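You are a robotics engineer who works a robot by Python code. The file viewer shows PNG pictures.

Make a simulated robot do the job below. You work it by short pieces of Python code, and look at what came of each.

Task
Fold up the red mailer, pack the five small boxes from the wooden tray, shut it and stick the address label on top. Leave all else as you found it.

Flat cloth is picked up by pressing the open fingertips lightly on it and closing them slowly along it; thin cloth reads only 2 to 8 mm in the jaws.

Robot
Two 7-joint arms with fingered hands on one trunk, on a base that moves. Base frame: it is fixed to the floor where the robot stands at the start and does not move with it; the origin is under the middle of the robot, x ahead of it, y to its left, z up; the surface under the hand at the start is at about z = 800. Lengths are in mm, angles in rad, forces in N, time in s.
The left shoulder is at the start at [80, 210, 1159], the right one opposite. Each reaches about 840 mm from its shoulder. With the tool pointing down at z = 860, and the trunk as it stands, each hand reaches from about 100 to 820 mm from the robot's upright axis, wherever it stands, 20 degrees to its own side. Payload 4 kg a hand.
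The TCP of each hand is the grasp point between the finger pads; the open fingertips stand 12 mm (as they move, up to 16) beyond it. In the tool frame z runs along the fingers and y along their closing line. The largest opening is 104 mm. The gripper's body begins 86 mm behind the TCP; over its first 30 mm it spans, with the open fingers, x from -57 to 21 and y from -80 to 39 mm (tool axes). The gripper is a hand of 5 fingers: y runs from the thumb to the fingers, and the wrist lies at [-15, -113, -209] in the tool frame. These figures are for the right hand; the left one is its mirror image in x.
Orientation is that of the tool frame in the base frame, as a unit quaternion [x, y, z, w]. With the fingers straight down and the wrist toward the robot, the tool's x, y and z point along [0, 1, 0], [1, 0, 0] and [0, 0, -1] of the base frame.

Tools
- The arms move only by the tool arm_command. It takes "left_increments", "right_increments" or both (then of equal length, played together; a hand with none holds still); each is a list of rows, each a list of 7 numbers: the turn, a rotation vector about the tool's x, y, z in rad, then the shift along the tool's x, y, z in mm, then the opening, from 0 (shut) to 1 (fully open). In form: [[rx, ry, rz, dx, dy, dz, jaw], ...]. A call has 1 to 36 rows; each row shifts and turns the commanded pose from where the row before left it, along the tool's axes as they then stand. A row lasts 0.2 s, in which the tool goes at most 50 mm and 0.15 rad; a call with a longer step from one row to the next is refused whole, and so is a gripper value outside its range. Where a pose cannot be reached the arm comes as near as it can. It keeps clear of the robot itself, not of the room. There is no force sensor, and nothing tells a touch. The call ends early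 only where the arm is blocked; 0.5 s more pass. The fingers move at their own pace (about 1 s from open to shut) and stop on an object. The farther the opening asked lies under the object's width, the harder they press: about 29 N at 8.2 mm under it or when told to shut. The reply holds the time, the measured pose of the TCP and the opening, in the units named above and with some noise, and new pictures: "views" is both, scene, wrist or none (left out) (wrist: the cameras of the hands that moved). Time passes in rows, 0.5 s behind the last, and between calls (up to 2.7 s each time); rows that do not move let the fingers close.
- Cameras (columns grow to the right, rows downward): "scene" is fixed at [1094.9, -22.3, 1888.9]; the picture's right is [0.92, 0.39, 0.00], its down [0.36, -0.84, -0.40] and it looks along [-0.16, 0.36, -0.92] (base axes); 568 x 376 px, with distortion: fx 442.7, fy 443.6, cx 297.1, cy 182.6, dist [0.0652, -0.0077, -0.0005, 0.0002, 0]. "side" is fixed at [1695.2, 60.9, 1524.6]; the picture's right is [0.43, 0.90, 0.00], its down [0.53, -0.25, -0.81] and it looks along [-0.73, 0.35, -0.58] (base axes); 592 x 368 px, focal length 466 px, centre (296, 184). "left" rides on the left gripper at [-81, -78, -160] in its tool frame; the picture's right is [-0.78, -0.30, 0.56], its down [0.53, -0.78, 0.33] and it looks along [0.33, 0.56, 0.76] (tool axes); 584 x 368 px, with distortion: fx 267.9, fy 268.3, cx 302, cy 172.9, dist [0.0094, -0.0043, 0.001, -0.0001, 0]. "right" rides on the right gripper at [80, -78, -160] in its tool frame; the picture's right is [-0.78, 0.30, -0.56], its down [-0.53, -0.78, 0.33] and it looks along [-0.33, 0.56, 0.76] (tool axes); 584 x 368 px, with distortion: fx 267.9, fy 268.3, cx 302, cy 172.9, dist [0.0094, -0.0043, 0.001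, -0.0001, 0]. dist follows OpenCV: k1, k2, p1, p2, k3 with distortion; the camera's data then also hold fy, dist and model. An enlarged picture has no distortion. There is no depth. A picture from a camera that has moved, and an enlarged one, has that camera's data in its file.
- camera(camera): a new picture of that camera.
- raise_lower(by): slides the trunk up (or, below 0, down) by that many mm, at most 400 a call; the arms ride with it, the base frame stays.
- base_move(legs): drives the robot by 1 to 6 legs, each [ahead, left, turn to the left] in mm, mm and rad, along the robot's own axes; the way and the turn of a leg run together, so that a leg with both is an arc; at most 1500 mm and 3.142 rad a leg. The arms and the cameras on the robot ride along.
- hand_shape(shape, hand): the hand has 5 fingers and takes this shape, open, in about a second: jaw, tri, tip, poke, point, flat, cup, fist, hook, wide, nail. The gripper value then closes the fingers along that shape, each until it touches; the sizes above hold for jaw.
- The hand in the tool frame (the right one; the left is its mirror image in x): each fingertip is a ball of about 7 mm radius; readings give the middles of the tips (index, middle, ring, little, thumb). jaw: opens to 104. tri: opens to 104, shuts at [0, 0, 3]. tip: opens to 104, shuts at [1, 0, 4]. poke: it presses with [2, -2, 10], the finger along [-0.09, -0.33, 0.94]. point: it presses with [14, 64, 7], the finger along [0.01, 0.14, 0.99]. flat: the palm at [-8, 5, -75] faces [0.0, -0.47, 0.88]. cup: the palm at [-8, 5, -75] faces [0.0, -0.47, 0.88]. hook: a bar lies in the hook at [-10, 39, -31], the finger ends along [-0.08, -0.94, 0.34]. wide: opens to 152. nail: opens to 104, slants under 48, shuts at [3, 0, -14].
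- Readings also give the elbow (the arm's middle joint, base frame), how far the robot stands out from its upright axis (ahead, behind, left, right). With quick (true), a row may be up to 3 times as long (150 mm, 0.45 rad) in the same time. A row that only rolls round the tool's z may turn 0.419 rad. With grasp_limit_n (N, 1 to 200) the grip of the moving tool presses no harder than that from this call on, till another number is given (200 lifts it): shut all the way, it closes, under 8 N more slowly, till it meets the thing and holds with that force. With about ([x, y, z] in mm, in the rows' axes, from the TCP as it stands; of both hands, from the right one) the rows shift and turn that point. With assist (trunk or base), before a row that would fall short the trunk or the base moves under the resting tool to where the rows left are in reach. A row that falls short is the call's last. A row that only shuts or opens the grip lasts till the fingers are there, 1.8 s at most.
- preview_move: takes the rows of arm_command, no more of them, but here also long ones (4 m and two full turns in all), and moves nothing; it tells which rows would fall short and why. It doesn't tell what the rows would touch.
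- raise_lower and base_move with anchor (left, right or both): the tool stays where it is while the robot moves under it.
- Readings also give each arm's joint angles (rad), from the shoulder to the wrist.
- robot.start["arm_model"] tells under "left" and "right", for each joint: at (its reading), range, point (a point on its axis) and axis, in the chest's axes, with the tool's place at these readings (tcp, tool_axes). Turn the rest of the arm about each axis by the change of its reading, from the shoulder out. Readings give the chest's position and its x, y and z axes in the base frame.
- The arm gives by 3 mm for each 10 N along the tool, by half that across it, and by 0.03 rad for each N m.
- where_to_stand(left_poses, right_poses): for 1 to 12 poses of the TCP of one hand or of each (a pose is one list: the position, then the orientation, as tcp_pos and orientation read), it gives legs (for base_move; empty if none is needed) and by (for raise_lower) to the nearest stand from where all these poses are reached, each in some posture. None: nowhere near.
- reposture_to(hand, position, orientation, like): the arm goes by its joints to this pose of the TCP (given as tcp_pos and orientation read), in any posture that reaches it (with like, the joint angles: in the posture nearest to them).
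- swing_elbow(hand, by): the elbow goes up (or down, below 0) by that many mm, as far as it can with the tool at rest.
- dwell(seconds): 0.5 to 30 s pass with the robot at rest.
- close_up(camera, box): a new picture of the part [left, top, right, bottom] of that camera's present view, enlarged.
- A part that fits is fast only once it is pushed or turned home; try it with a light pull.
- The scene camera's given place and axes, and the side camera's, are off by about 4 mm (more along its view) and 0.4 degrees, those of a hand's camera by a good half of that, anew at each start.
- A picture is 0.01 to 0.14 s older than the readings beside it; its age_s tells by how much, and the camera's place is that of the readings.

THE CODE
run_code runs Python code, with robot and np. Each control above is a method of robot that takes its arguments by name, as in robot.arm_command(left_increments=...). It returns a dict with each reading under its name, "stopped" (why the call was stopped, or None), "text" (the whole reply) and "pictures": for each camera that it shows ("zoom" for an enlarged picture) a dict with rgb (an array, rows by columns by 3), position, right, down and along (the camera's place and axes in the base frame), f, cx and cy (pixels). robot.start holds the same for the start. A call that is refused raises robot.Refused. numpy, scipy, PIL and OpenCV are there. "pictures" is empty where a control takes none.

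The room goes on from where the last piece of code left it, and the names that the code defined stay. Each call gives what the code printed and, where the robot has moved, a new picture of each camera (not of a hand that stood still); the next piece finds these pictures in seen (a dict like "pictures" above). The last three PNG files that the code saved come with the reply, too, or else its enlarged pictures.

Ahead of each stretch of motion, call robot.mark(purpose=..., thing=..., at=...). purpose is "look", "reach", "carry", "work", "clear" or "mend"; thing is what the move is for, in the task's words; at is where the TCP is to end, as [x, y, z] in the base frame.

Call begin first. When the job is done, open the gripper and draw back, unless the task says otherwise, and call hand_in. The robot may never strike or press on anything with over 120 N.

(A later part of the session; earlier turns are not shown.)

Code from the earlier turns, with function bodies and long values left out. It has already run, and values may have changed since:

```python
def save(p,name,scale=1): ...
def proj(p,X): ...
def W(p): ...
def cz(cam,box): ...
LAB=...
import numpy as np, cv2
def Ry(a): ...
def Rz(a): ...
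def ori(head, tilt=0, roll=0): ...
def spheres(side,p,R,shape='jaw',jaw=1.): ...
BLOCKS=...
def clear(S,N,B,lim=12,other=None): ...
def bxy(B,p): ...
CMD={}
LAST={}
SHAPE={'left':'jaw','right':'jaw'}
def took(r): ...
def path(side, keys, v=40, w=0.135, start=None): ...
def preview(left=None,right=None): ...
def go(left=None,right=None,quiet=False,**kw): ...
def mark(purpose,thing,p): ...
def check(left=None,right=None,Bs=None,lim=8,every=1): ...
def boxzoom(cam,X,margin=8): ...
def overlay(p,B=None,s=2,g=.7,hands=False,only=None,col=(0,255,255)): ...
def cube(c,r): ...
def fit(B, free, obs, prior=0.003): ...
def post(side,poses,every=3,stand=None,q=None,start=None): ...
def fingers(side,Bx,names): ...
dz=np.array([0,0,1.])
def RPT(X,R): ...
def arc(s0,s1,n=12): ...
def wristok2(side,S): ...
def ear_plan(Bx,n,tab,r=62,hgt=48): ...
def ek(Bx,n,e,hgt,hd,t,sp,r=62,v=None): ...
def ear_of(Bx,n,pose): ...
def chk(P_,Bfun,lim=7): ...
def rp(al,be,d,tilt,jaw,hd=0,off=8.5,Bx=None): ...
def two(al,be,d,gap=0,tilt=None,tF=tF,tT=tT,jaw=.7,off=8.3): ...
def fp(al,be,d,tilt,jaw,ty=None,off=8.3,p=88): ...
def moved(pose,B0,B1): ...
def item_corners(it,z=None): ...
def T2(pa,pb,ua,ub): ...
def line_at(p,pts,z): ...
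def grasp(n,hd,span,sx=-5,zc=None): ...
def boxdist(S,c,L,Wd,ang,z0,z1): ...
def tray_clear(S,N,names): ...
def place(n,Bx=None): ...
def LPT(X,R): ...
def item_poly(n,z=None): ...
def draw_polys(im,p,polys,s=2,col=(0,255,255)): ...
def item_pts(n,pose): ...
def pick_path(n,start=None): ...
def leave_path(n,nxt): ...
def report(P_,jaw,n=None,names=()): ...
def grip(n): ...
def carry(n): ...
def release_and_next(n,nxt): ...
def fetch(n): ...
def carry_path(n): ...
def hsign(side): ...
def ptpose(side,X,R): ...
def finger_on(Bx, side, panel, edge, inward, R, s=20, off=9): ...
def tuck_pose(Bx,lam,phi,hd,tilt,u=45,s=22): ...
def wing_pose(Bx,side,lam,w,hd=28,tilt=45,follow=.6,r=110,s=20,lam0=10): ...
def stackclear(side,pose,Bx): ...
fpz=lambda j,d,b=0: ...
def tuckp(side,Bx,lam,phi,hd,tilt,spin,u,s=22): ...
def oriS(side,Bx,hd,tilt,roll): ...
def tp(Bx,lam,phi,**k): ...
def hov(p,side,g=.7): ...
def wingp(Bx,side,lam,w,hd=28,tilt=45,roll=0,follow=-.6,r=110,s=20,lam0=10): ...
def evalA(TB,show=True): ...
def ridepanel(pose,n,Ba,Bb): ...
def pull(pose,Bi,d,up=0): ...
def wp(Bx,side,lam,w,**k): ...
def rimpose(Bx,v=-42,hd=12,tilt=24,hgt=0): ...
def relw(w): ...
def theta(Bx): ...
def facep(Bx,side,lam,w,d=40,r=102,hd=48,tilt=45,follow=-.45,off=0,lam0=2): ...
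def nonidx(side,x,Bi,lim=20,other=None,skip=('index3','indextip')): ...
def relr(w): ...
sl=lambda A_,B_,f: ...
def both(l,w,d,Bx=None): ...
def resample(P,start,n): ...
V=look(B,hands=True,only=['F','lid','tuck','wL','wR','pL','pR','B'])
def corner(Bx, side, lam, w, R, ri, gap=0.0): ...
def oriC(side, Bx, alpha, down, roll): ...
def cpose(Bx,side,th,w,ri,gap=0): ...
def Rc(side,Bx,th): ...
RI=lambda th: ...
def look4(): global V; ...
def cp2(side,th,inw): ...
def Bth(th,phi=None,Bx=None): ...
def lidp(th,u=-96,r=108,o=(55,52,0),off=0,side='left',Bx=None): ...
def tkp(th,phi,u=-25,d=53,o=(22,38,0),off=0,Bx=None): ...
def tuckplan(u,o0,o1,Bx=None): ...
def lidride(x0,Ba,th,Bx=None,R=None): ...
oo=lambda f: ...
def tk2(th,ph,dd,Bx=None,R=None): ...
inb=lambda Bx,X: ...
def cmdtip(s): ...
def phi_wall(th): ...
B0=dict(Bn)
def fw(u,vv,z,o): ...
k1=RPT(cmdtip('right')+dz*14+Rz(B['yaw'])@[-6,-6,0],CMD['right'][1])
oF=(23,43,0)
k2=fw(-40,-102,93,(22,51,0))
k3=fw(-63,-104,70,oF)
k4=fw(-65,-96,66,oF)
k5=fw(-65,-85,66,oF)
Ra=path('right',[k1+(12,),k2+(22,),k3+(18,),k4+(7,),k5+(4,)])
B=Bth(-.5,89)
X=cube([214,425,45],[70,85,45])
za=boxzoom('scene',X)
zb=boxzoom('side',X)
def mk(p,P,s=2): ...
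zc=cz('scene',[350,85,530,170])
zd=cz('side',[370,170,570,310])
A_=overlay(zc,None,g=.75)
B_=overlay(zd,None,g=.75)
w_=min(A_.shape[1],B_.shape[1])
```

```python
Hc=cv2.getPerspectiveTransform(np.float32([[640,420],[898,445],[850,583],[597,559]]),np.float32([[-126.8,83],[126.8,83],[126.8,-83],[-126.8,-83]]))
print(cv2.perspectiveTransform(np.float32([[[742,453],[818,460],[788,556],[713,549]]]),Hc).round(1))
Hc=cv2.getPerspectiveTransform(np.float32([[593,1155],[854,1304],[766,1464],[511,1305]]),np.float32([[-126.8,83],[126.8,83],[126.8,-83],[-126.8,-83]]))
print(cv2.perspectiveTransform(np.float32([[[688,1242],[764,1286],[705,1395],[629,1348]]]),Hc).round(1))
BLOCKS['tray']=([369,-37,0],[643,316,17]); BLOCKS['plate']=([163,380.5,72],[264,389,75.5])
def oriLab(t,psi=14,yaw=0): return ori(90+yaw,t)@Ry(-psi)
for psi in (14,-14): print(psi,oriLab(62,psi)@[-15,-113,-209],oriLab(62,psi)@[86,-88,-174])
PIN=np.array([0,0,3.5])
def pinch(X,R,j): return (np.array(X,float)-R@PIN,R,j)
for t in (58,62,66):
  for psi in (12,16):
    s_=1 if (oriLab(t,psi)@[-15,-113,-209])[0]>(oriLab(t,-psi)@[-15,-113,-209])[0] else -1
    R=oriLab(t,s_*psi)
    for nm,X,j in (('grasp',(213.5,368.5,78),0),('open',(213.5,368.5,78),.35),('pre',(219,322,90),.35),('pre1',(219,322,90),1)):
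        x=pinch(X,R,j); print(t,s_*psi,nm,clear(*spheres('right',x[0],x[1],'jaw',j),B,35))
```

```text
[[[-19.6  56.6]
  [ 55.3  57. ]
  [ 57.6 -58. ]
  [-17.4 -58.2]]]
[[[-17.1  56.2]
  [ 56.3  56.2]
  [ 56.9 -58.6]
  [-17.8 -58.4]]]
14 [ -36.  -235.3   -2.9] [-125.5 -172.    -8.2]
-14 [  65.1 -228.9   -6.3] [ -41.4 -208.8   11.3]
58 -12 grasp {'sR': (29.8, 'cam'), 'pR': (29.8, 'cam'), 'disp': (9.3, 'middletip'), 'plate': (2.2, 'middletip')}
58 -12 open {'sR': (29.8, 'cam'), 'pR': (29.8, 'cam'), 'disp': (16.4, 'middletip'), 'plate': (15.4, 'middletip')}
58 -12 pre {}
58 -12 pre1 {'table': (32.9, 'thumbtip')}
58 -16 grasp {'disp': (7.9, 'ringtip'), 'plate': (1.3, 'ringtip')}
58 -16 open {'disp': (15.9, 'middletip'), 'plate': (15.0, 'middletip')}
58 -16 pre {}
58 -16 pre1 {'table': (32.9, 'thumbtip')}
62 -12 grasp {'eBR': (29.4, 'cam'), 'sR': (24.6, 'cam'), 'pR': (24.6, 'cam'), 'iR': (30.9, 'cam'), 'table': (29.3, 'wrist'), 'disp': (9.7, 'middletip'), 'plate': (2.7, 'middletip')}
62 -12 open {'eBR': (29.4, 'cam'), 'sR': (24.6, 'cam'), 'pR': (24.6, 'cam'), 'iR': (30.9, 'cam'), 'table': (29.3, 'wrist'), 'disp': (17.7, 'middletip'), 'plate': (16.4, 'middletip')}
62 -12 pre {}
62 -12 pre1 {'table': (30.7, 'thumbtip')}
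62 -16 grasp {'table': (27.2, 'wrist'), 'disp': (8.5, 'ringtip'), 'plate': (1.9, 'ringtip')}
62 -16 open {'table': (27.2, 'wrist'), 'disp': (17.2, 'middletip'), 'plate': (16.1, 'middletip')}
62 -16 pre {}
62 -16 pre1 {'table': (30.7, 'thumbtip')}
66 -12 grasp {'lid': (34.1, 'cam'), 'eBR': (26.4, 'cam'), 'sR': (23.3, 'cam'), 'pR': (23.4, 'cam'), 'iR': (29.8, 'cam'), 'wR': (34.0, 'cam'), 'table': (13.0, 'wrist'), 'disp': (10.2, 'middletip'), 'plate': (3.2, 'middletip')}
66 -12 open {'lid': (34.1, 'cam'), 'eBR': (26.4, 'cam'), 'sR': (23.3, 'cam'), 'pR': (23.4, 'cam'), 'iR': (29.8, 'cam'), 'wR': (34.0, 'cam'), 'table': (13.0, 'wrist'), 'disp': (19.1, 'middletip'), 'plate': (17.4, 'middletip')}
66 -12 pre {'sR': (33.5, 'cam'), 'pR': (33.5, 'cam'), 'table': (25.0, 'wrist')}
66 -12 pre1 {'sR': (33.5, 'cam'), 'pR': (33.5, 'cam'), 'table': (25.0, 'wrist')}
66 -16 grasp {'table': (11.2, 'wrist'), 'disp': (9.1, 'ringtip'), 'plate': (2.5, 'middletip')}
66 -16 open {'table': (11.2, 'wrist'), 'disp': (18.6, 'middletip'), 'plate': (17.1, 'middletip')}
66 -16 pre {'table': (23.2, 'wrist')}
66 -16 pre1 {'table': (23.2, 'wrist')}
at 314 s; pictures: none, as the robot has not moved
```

```python
RG=oriLab(62,-12); PRE=pinch((220,318,92),RG,1); GR=pinch((213.5,367.5,78.5),RG,.35)
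bk=Rz(B['yaw'])@np.array([0,-1,0.])
r0=CMD['right']
r1=(r0[0]+bk*24+dz*14+[6,0,0],r0[1],1); r2=(np.array([20,10,85.]),sl(r0[1],RG,.3),1); r3=(np.array([150,120,125.]),sl(r0[1],RG,.7),1); r4=(np.array([222,255,108.]),RG,1)
Rall=path('right',[r1+(16,),r2+(36,),r3+(45,),r4+(45,),PRE+(28,)])
oL=(76,54,0); LH=LPT(bxy(B,(-48,48,122)),oriC('left',B,*oL)); l0=CMD['left']
Lall=path('left',[(l0[0]+dz*24+[3,0,0],l0[1],1,12),LH+(22,)])
check(Lall,Rall,B,25)
preview(Lall,Rall); post('right',Rall+[GR],3); post('left',Lall+[LPT(bxy(B,(15,42,88)),oriC('left',B,*oL)),LPT(bxy(B,(45,45,88)),oriC('left',B,*oL))],1)
xl=LPT(bxy(B,(15,42,88)),oriC('left',B,*oL)); xr=pinch(bxy(B,(19.5,-47,110)),Rz(B['yaw'])@RG,0)
print(clear(*spheres('left',xl[0],xl[1],'point',1),B,25,other=spheres('right',xr[0],xr[1],'jaw',0)))
```

```text
0 left [-163.5  195.2   86.2] {'B': (14.6, 'indextip'), 'lid': (7.9, 'indextip'), 'eBL': (24.7, 'thumb2'), 'sL': (16.6, 'thumb2'), 'pL': (16.6, 'thumb2'), 'iL': (20.2, 'thumb2'), 'wL': (17.5, 'indextip')}
0 right [-53.    0.7  30. ] {'F': (12.4, 'indextip'), 'lid': (14.9, 'indextip'), 'tuck': (14.1, 'indextip')}
1 left [-161.4  195.2   94.2] {'B': (20.7, 'indextip'), 'lid': (15.9, 'indextip'), 'sL': (23.1, 'thumb2'), 'pL': (23.1, 'thumb2'), 'wL': (24.5, 'indextip')}
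1 right [-49.9  -5.8  39.2] {'F': (18.9, 'indextip'), 'lid': (20.8, 'indextip'), 'tuck': (20.8, 'indextip')}
2 left [-156.1  195.4   94.1] {'lid': (21.5, 'indextip'), 'sL': (24.3, 'thumb2'), 'pL': (24.3, 'thumb2')}
2 right [-30.4  -2.4  56.1] {'F': (23.7, 'indextip')}
3 left [-145.7  195.8   93.8] {'sL': (24.4, 'thumb2'), 'pL': (24.4, 'thumb2')}
4 left [-131.   196.5   92.7] {'pL': (24.5, 'thumb2'), 'iL': (24.5, 'thumb2')}
5 left [-113.2  197.4   90.7] {'lid': (24.0, 'thumb2')}
6 left [-113.2  197.4   90.7] {'lid': (24.0, 'thumb2')}
7 left [-113.2  197.4   90.7] {'lid': (24.0, 'thumb2')}
8 left [-113.2  197.4   90.7] {'lid': (24.0, 'thumb2')}
9 left [-113.2  197.4   90.7] {'lid': (24.0, 'thumb2')}
10 left [-113.2  197.4   90.7] {'lid': (24.0, 'thumb2')}
11 left [-113.2  197.4   90.7] {'lid': (24.0, 'thumb2')}
12 left [-113.2  197.4   90.7] {'lid': (24.0, 'thumb2')}
13 left [-113.2  197.4   90.7] {'lid': (24.0, 'thumb2')}
14 left [-113.2  197.4   90.7] {'lid': (24.0, 'thumb2')}
15 rows: every row is in reach
  right 0 [-0.65, 0.23, -0.53, 1.51, -1.04, -0.94, 1.21] elbow [ 303. -313.   62.] wrist [  29. -204.  121.] err 0.0
  right 3 [-0.56, 0.07, -0.49, 1.74, -1.12, -0.85, 1.14] elbow [ 331. -352.   57.] wrist [  82. -209.  145.] err 0.0
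  right 6 [-0.36, -0.04, -0.29, 1.87, -1.0, -0.49, 0.98] elbow [ 342. -387.   59.] wrist [ 170. -160.  156.] err 0.0
  right 9 [-0.14, 0.11, -0.14, 1.66, -0.59, -0.14, 0.67] elbow [ 326. -346.   57.] wrist [245. -68. 137.] err 0.0
  right 12 [-0.15, 0.4, 0.06, 1.19, -0.47, 0.16, 0.56] elbow [ 309. -262.   74.] wrist [280.  36. 100.] err 0.0
  right 15 [-0.17, 0.81, 0.24, 0.5, -0.43, 0.45, 0.35] elbow [ 286. -161.  137.] wrist [272. 133.  74.] err 0.0
  left 0 [0.47, 0.9, -0.17, 1.01, 0.91, -1.51, -1.37] elbow [-198. -164.  157.] wrist [-280.  101.  272.] err 0.0
  left 1 [0.46, 0.91, -0.17, 1.02, 0.91, -1.53, -1.35] elbow [-198. -162.  159.] wrist [-278.  101.  280.] err 0.0
  left 2 [0.46, 0.97, -0.14, 0.86, 1.0, -1.58, -1.45] elbow [-202. -150.  174.] wrist [-298.  118.  270.] err 0.0
  left 3 [0.44, 1.05, -0.12, 0.68, 1.08, -1.63, -1.55] elbow [-204. -137.  192.] wrist [-309.  137.  257.] err 0.0
  left 4 [0.42, 1.14, -0.09, 0.44, 1.13, -1.67, -1.66] elbow [-204. -120.  217.] wrist [-314.  159.  241.] err 0.0
  left 5 [0.38, 1.31, -0.08, 0.06, 1.17, -1.68, -1.85] elbow [-202.  -98.  263.] wrist [-311.  180.  223.] err 1.0
  left 6 [0.3, 1.06, -0.06, 0.41, 1.18, -1.64, -1.7] elbow [-170. -120.  196.] wrist [-249.  170.  188.] err 0.0
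  left 7 [0.24, 1.02, -0.06, 0.49, 1.19, -1.6, -1.65] elbow [-155. -124.  185.] wrist [-219.  170.  188.] err 0.0
{'B': (12.3, 'ring1'), 'lid': (-9.9, 'thumb2'), 'eBL': (22.6, 'thumb1'), 'sL': (15.1, 'thumb1'), 'pL': (11.7, 'thumb1'), 'iL': (11.7, 'thumb1'), 'wL': (9.9, 'thumb1')}
at 314 s; pictures: scene, side
```

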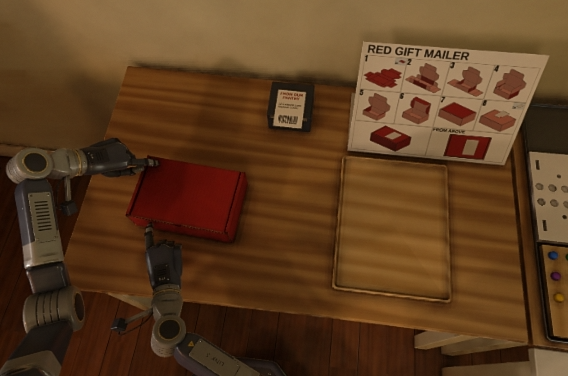

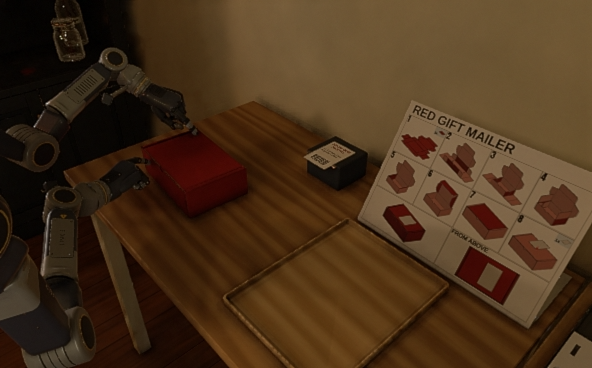

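```python
RLp=Rz(8)@l0[1]; LH=LPT(bxy(B,(-50,50,124)),RLp)
Lall=path('left',[(l0[0]+dz*24+[5,0,0],l0[1],1,12),LH+(22,)])
xl=LPT(bxy(B,(15,42,87)),RLp)
print(clear(*spheres('left',xl[0],xl[1],'point',1),B,25,other=spheres('right',xr[0],xr[1],'jaw',0)))
post('left',Lall+[xl],2)
R1=Rall[:5]; print(len(Lall),R1[-1][0])
mark('clear','red mailer: let go of the shut box',R1[-1][0]); go(Lall,R1); look4()
```

```text
{'lid': (0.3, 'indextip'), 'other': (38.5, 'thumb2/indextip')}
  left 0 [0.47, 0.89, -0.17, 1.0, 0.91, -1.51, -1.38] elbow [-197. -165.  155.] wrist [-280.  101.  267.] err 0.0
  left 2 [0.45, 0.88, -0.18, 1.09, 0.88, -1.52, -1.28] elbow [-194. -165.  154.] wrist [-267.   94.  286.] err 0.0
  left 4 [0.41, 0.77, -0.2, 1.35, 0.8, -1.52, -1.05] elbow [-177. -184.  130.] wrist [-220.   60.  301.] err 0.0
  left 5 [0.32, 0.63, -0.25, 1.45, 0.72, -1.41, -0.97] elbow [-150. -209.  105.] wrist [-156.   46.  264.] err 0.0
5 [33.5 15.6 90.9]
left at [-118.3  169.2  113. ] off [-0.8 -0.3 -2.4] rot 0.005 w 96.1 q [0.42, 0.77, -0.19, 1.35, 0.8, -1.53, -1.06] elbow [-172.3 -187.6  130.5]
right at [35.4 15.5 93.8] off [ 1.9 -0.1  2.9] rot 0.005 w 95.9 q [-0.5, 0.01, -0.44, 1.82, -1.12, -0.76, 1.09] elbow [ 347.3 -372.7   59.3]
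clock 316.1 stand [ 114.2 -438.6   90.1   -1. ]
at 316 s; pictures: scene, right, left, side, a.png, b.png, c.png
```

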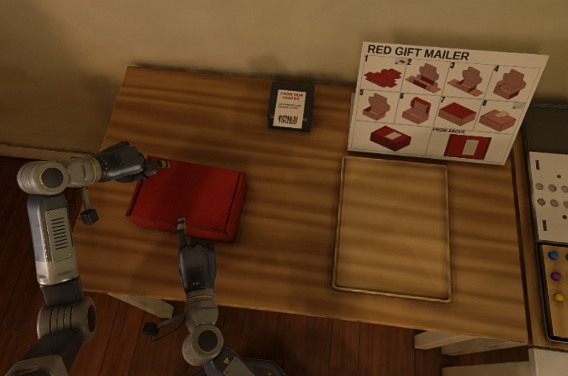

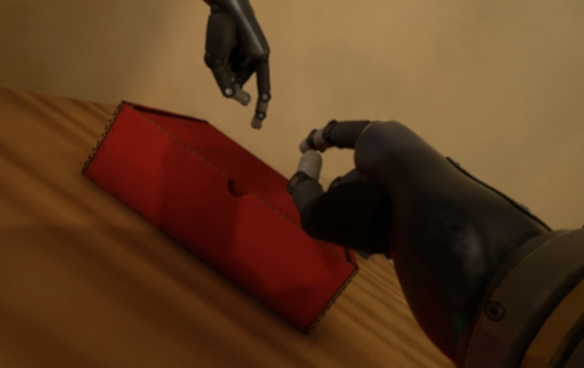

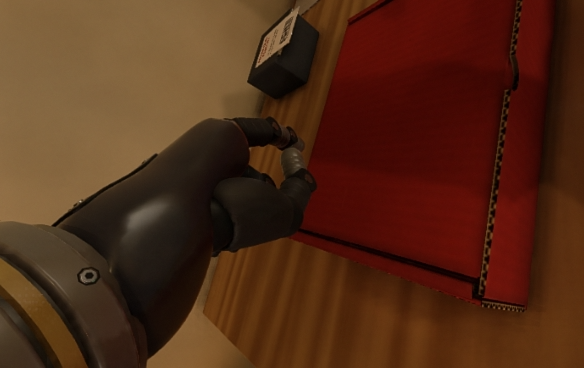

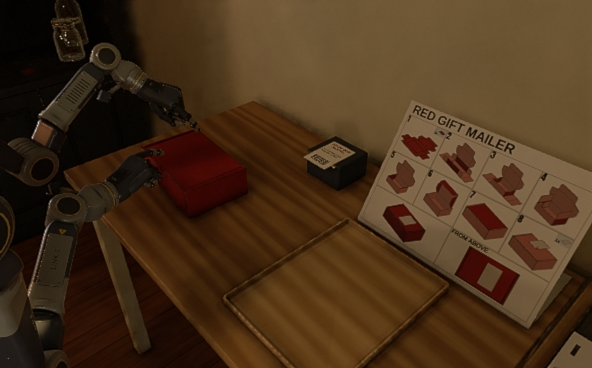

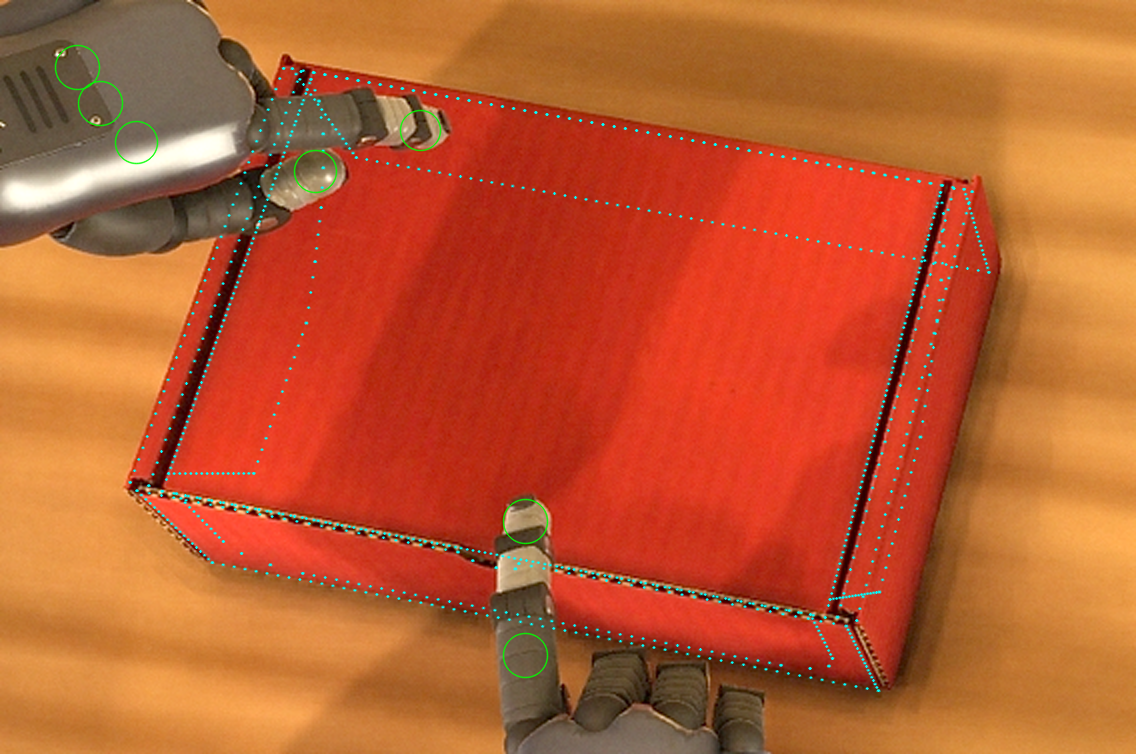

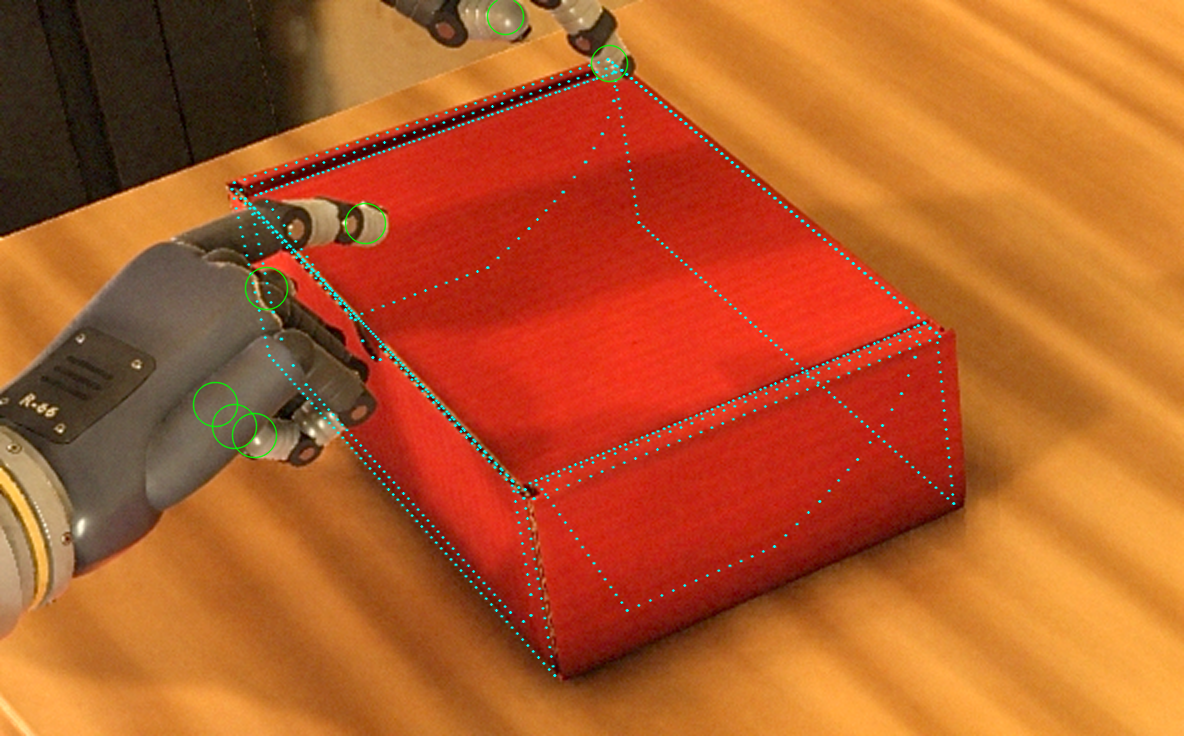

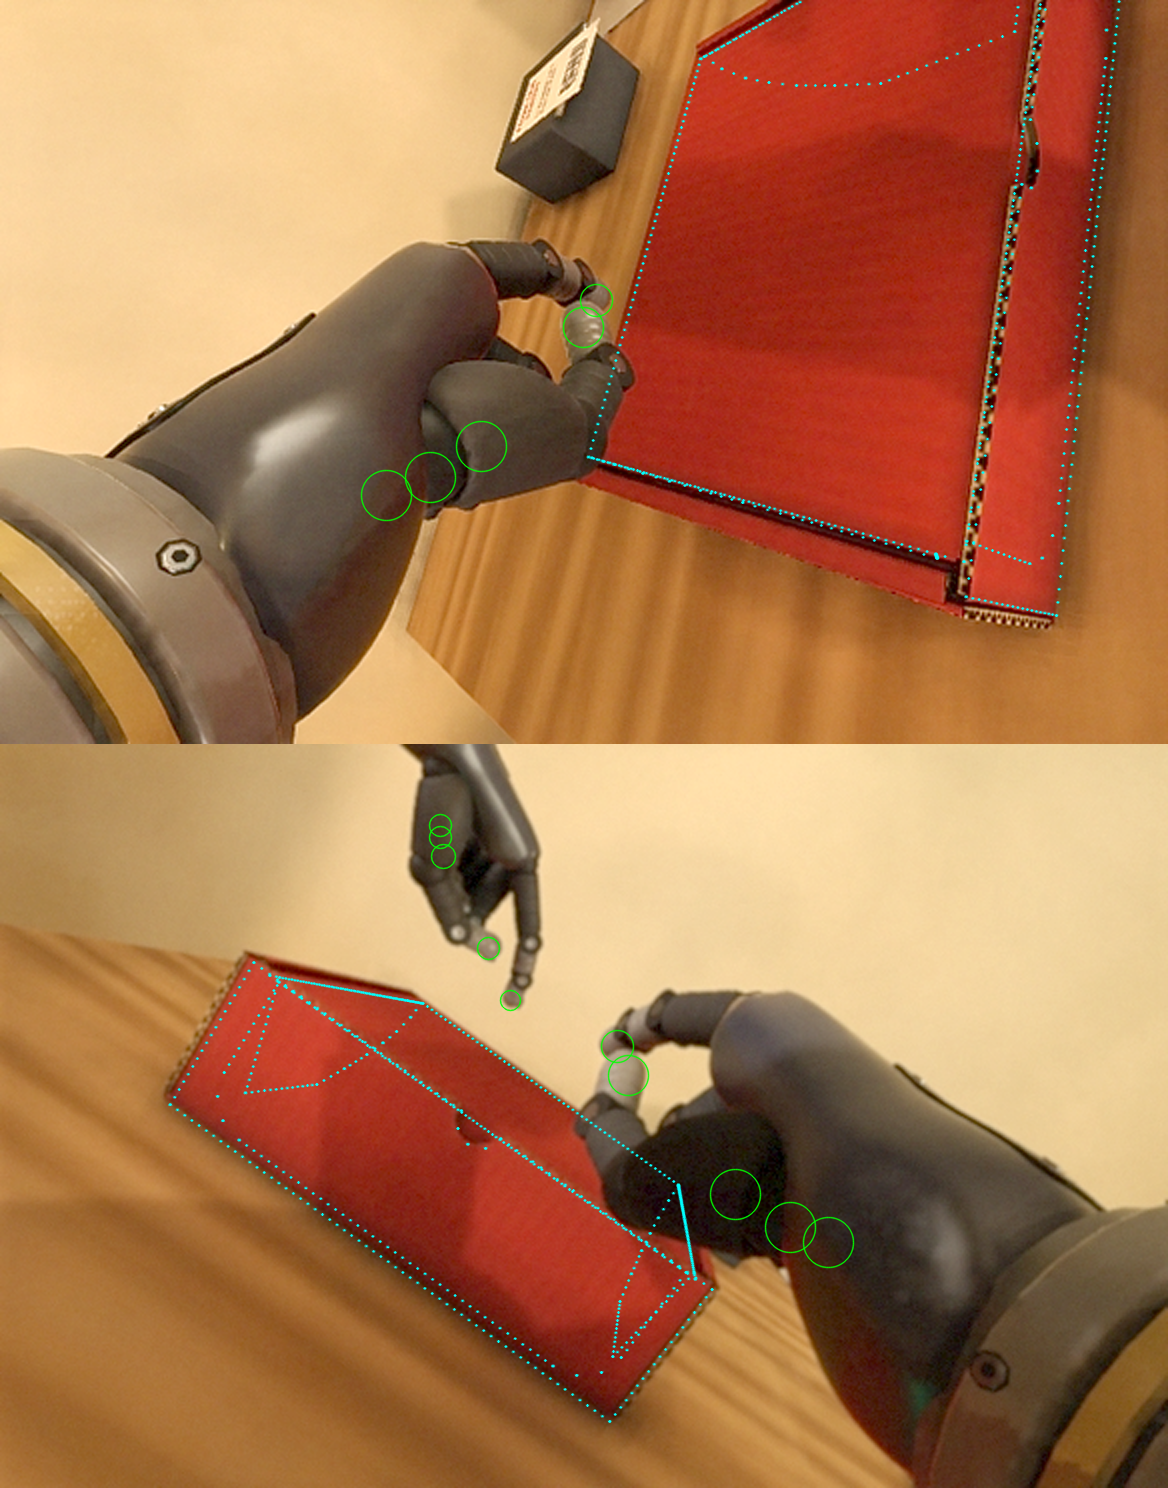

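```python
a_,b_,l_,r_=V['scene'],V['side'],V['left'],V['right']
obs=[(a_,'sR',(125.3,-83,-1.5),(891,690)),(a_,'sR',(202.5,-83,-1.5),(858,622)),(a_,'sR',(202.5,83,-1.5),(981,176)),(a_,'sR',(125.3,83,-1.5),(1001,268)),(a_,'sL',(-202.5,-83,-1.5),(126,489)),(a_,'sL',(-202.5,83,-1.5),(284,55)),(a_,'sL',(-125.3,-83,-1.5),(207,563)),
(b_,'sR',(125.3,-83,-1.5),(564,681)),(b_,'sR',(202.5,-83,-1.5),(537,499)),(b_,'sR',(202.5,83,-1.5),(955,330)),(b_,'sR',(125.3,83,-1.5),(966,506)),(b_,'sL',(-202.5,-83,-1.5),(227,186)),
(l_,'sL',(-125.3,-83,-1.5),(1054,626)),(l_,'sL',(-202.5,-83,-1.5),(966,620)),(r_,'sL',(-125.3,-83,-1.5),(165,1094-744)),(r_,'sL',(-202.5,-83,-1.5),(246,952-744))]
B0=fit(dict(B,B=90.2,lid=90.3),['u','v','yaw'],obs); B=dict(B0)
R2=path('right',[(np.array([95,50,122.]),sl(CMD['right'][1],RG,.35),.6,36),(np.array([175,150,128.]),sl(CMD['right'][1],RG,.75),.4,45),(np.array([222,262,106.]),RG,.4,45),(PRE[0],RG,.4,26)])
SHAPE['right']='jaw'; print(clear(*spheres('right',*CMD['right'][:2],'jaw',1),B,40)); check(None,R2,B,25); SHAPE['right']='point'
preview(None,R2)
```

```text
{'u': -10.7, 'v': 142.4, 'yaw': -4.7} res mm [0.5 1.5 0.6 1.7 0.7 0.6 2.3 0.4 2.  0.8 1.3 1.1 0.9 1.4 2.7 1.7]
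{'table': (38.5, 'thumbtip')}
1 right [ 90.   46.2 121.1] {'F': (21.7, 'thumbtip'), 'eFR': (23.5, 'thumbtip'), 'sR': (22.1, 'thumbtip'), 'pR': (24.1, 'thumbtip'), 'iR': (24.1, 'thumbtip')}
2 right [118.9  72.3 124.8] {'F': (14.9, 'thumbtip'), 'lid': (21.4, 'thumbtip'), 'eFR': (16.2, 'thumbtip'), 'sR': (12.2, 'thumbtip'), 'pR': (12.2, 'thumbtip'), 'iR': (17.0, 'thumbtip'), 'wR': (22.0, 'thumbtip')}
10 rows: every row is in reach
at 316 s; pictures: scene, side
```

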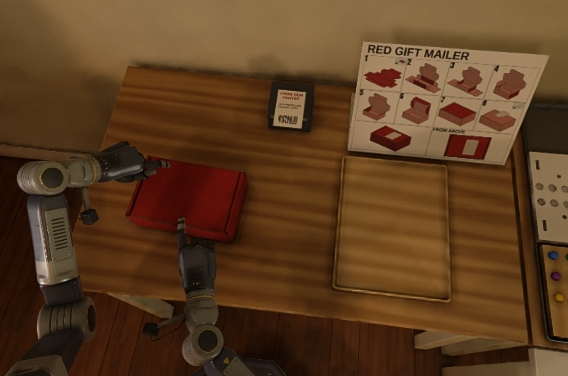

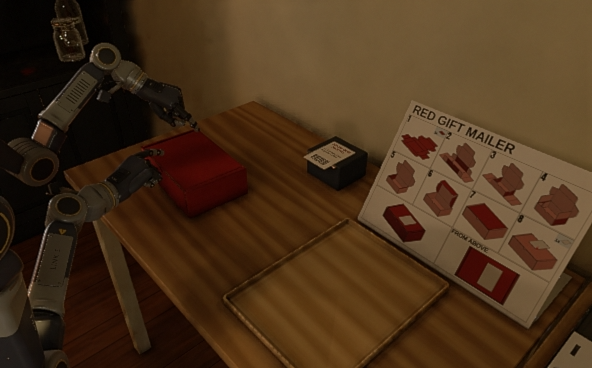

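```python
mark('reach','address label',PRE[0])
took(robot.hand_shape(shape='jaw',hand='right')); SHAPE['right']='jaw'
R2=path('right',[(np.array([105,42,128.]),sl(CMD['right'][1],RG,.35),.55,36),(np.array([185,150,132.]),sl(CMD['right'][1],RG,.75),.4,45),(np.array([222,262,107.]),RG,.4,45),(PRE[0],RG,.4,26)])
check(None,R2,B,22)
go(None,R2)
def lookL(X,P=None):
    global V
    V={'scene':boxzoom('scene',X),'side':boxzoom('side',X),'left':cz('left',[0,0,583,367]),'right':cz('right',[0,0,583,367])}
    def mk(p,g=.75):
        im=overlay(p,None,g=g,hands=True)
        if P is not None:
            for q in (proj(p,W(np.array(P)))+.5)*2-.5:
                if abs(q).max()<5000: cv2.circle(im,(int(q[0]),int(q[1])),4,(0,255,255),1,cv2.LINE_AA)
        return im
    save(mk(V['scene']),'a.png'); save(mk(V['side']),'b.png'); save(np.vstack([mk(V[k],.7) for k in('left','right')]),'c.png')
lookL(cube([214,390,70],[75,95,50]),LAB); print(LAST['right_fingertips'],LAST['right_width'])
```

```text
2 right [116.8  50.7 129. ] {'sR': (21.1, 'thumbtip')}
left at [-117.9  168.7  113.5] off [-0.4 -0.7 -1.9] rot 0.003 w 96.1 q [0.42, 0.77, -0.19, 1.36, 0.8, -1.53, -1.06] elbow [-174.5 -183.7  128.9]
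right at [220.  315.9  93. ] off [-0.8  0.9 -0.6] rot 0.006 w 42.3 q [-0.19, 0.58, 0.15, 0.92, -0.49, 0.27, 0.51] elbow [ 297.  -217.6   94.6]
clock 320.0 stand [ 114.2 -438.6   90.1   -1.5]
[[4.9, 28.7, 4.4], [-10.8, 27.1, 4.4], [-27.2, 27.9, 1.1], [-43.3, 30.0, -12.5], [0.5, -29.8, 2.6]] 42.3
at 320 s; pictures: scene, right, side, a.png, b.png, c.png
```

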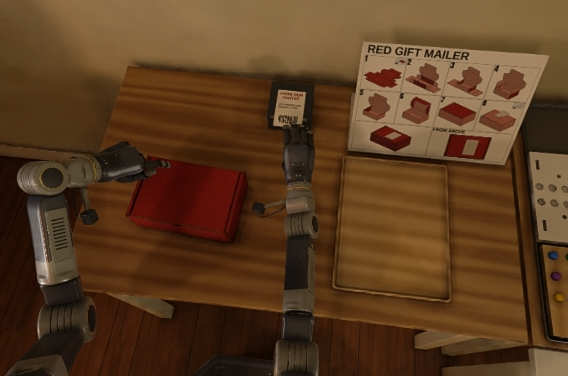

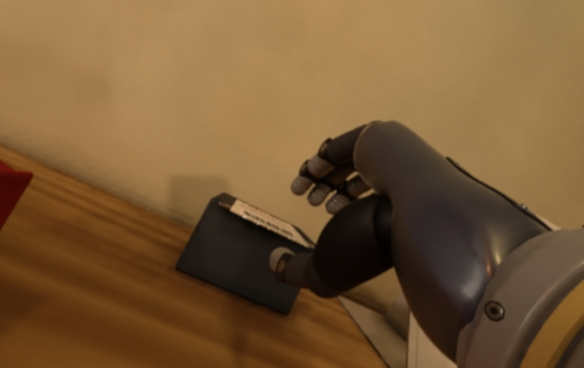

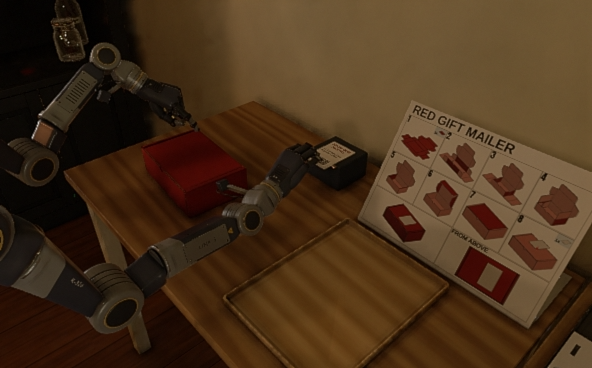

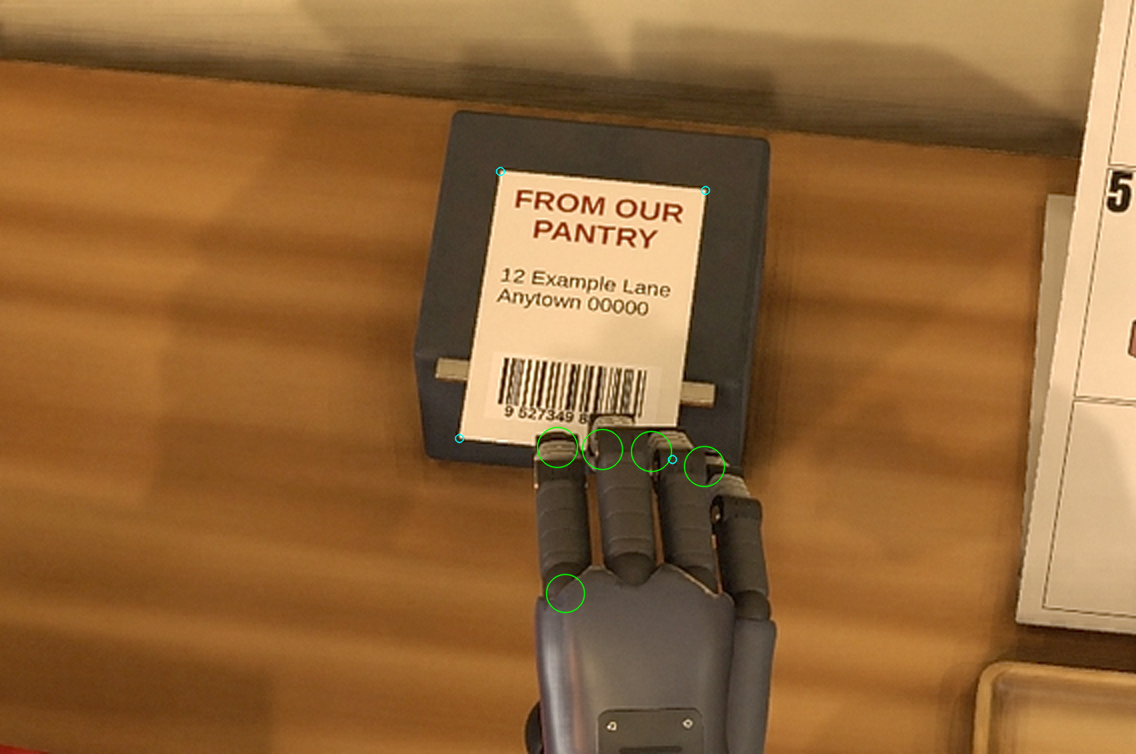

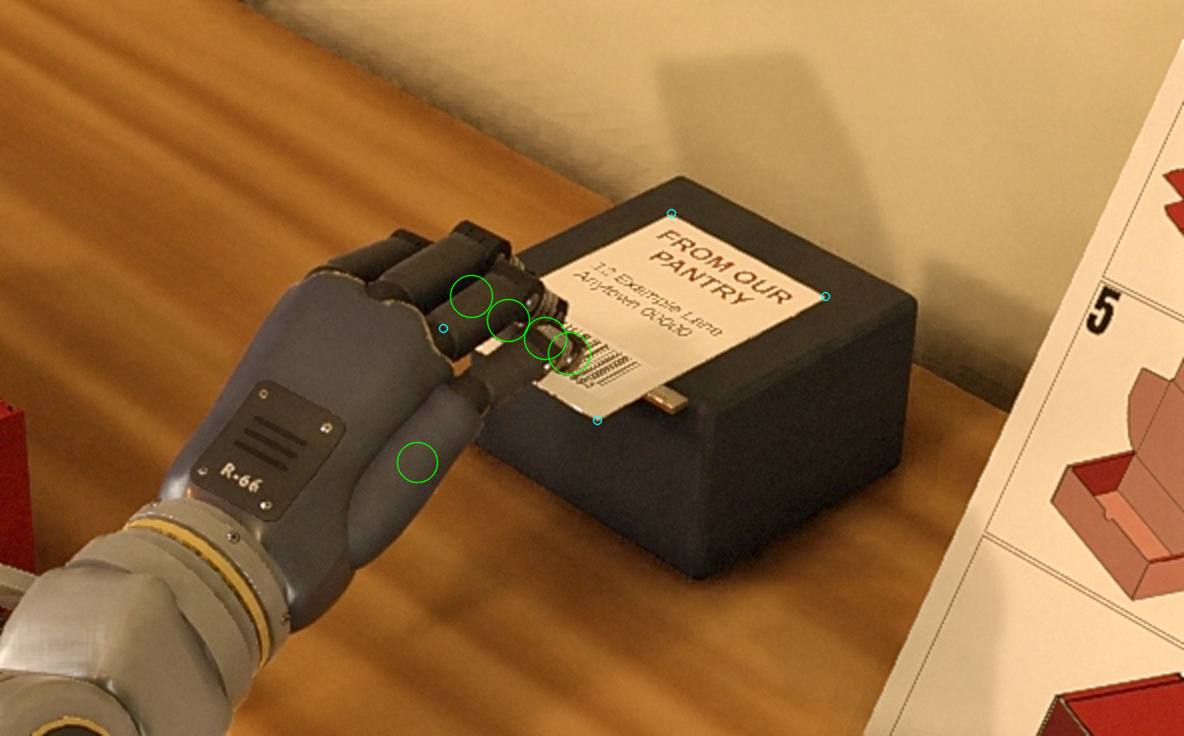

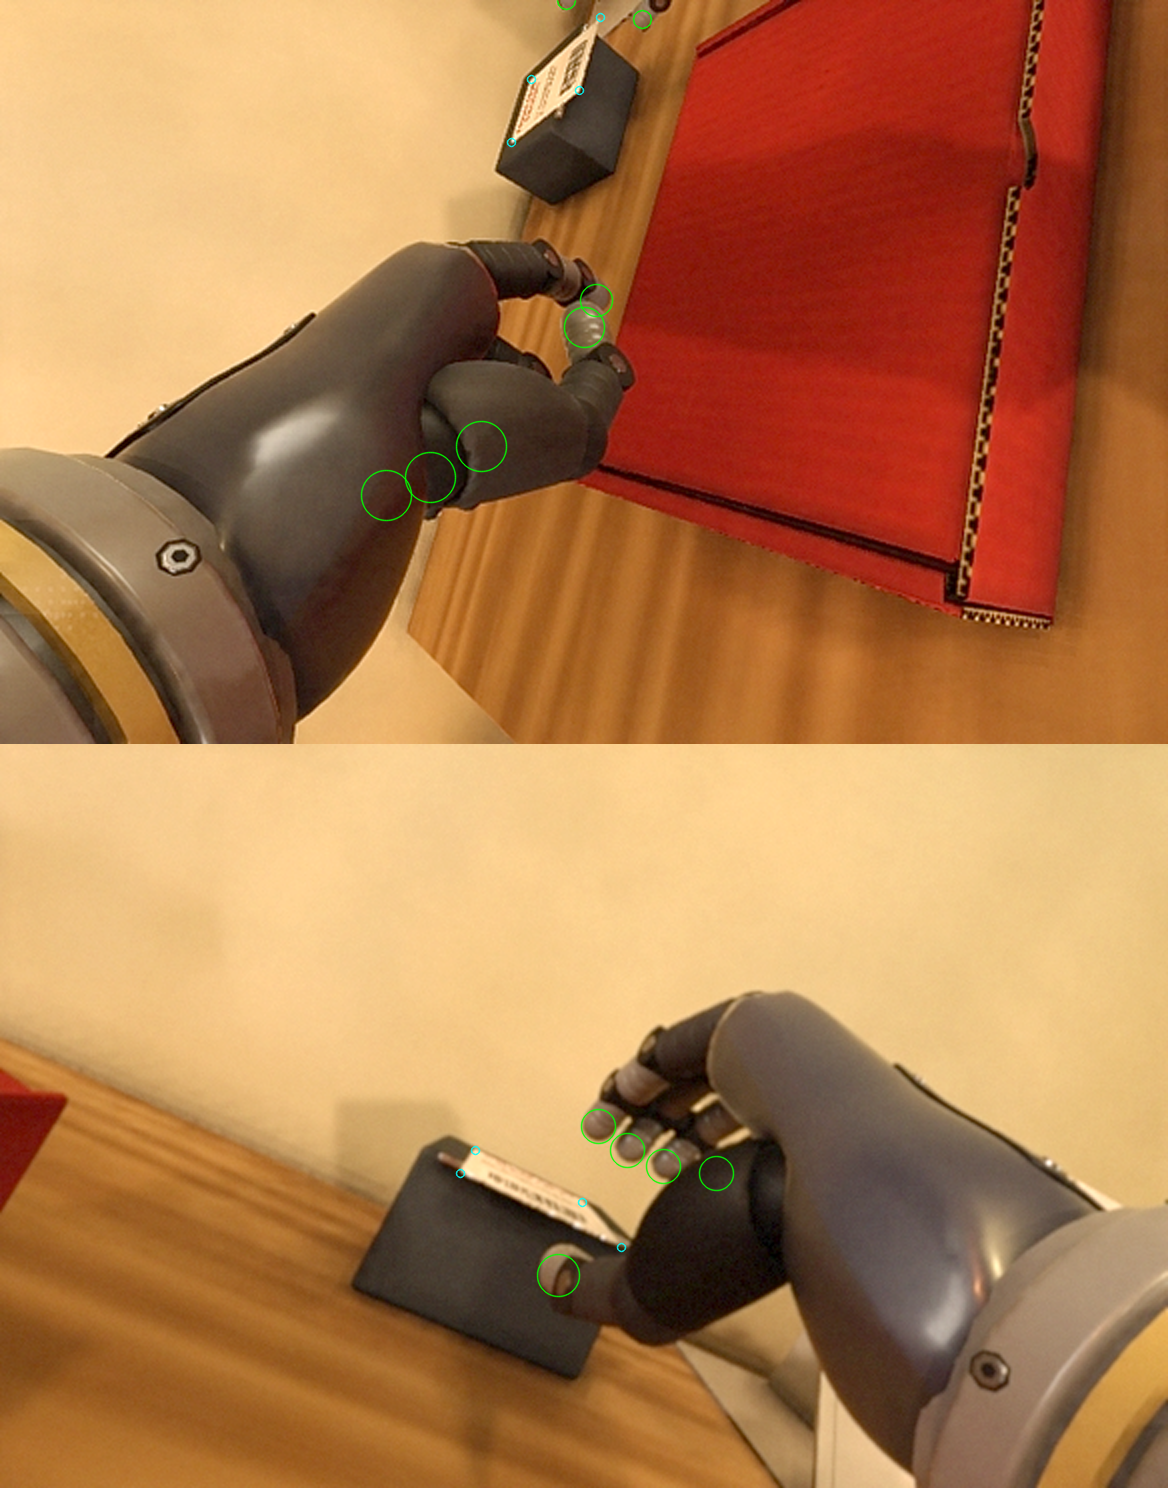

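```python
G=pinch((213.8,368.3,78.3),RG,.16)
P=path('right',[pinch((216,352,81),RG,.28)+(20,),G+(9,)])+[(G[0],RG,0.)]
check(None,P,B,5)
mark('reach','address label',G[0]); go(None,P,grasp_limit_n=15)
lookL(cube([214,400,75],[60,70,35]),LAB); print(LAST['right_fingertips'],LAST['right_width'])
z=cz('right',[200,120,400,260]); save(np.vstack([overlay(z,None,g=.6),overlay(cz('left',[235,0,345,70]),None,g=.6)[:, :overlay(z,None).shape[1]]]) if False else overlay(z,None,g=.6),'c.png')
```

```text
4 right [214.5 365.3  79.9] {'plate': (3.0, 'middletip')}
left at [-118.   169.1  113.3] off [-0.5 -0.4 -2.1] rot 0.003 w 96.1 q [0.42, 0.77, -0.19, 1.36, 0.8, -1.53, -1.06] elbow [-174.5 -183.7  128.9]
right at [214.8 365.1  82.2] off [ 0.3 -0.2  2.3] rot 0.006 w 1.8 q [-0.18, 0.8, 0.25, 0.52, -0.46, 0.44, 0.37] elbow [ 288.7 -163.8  135.8]
clock 322.3 stand [ 114.2 -438.6   90.1   -1.5]
[[6.2, 4.9, 3.2], [-10.4, 6.1, 3.6], [-26.9, 4.8, 0.3], [-42.9, 4.8, -12.1], [-0.3, -8.3, 1.4]] 1.8
at 322 s; pictures: scene, right, side, a.png, b.png, c.png
```

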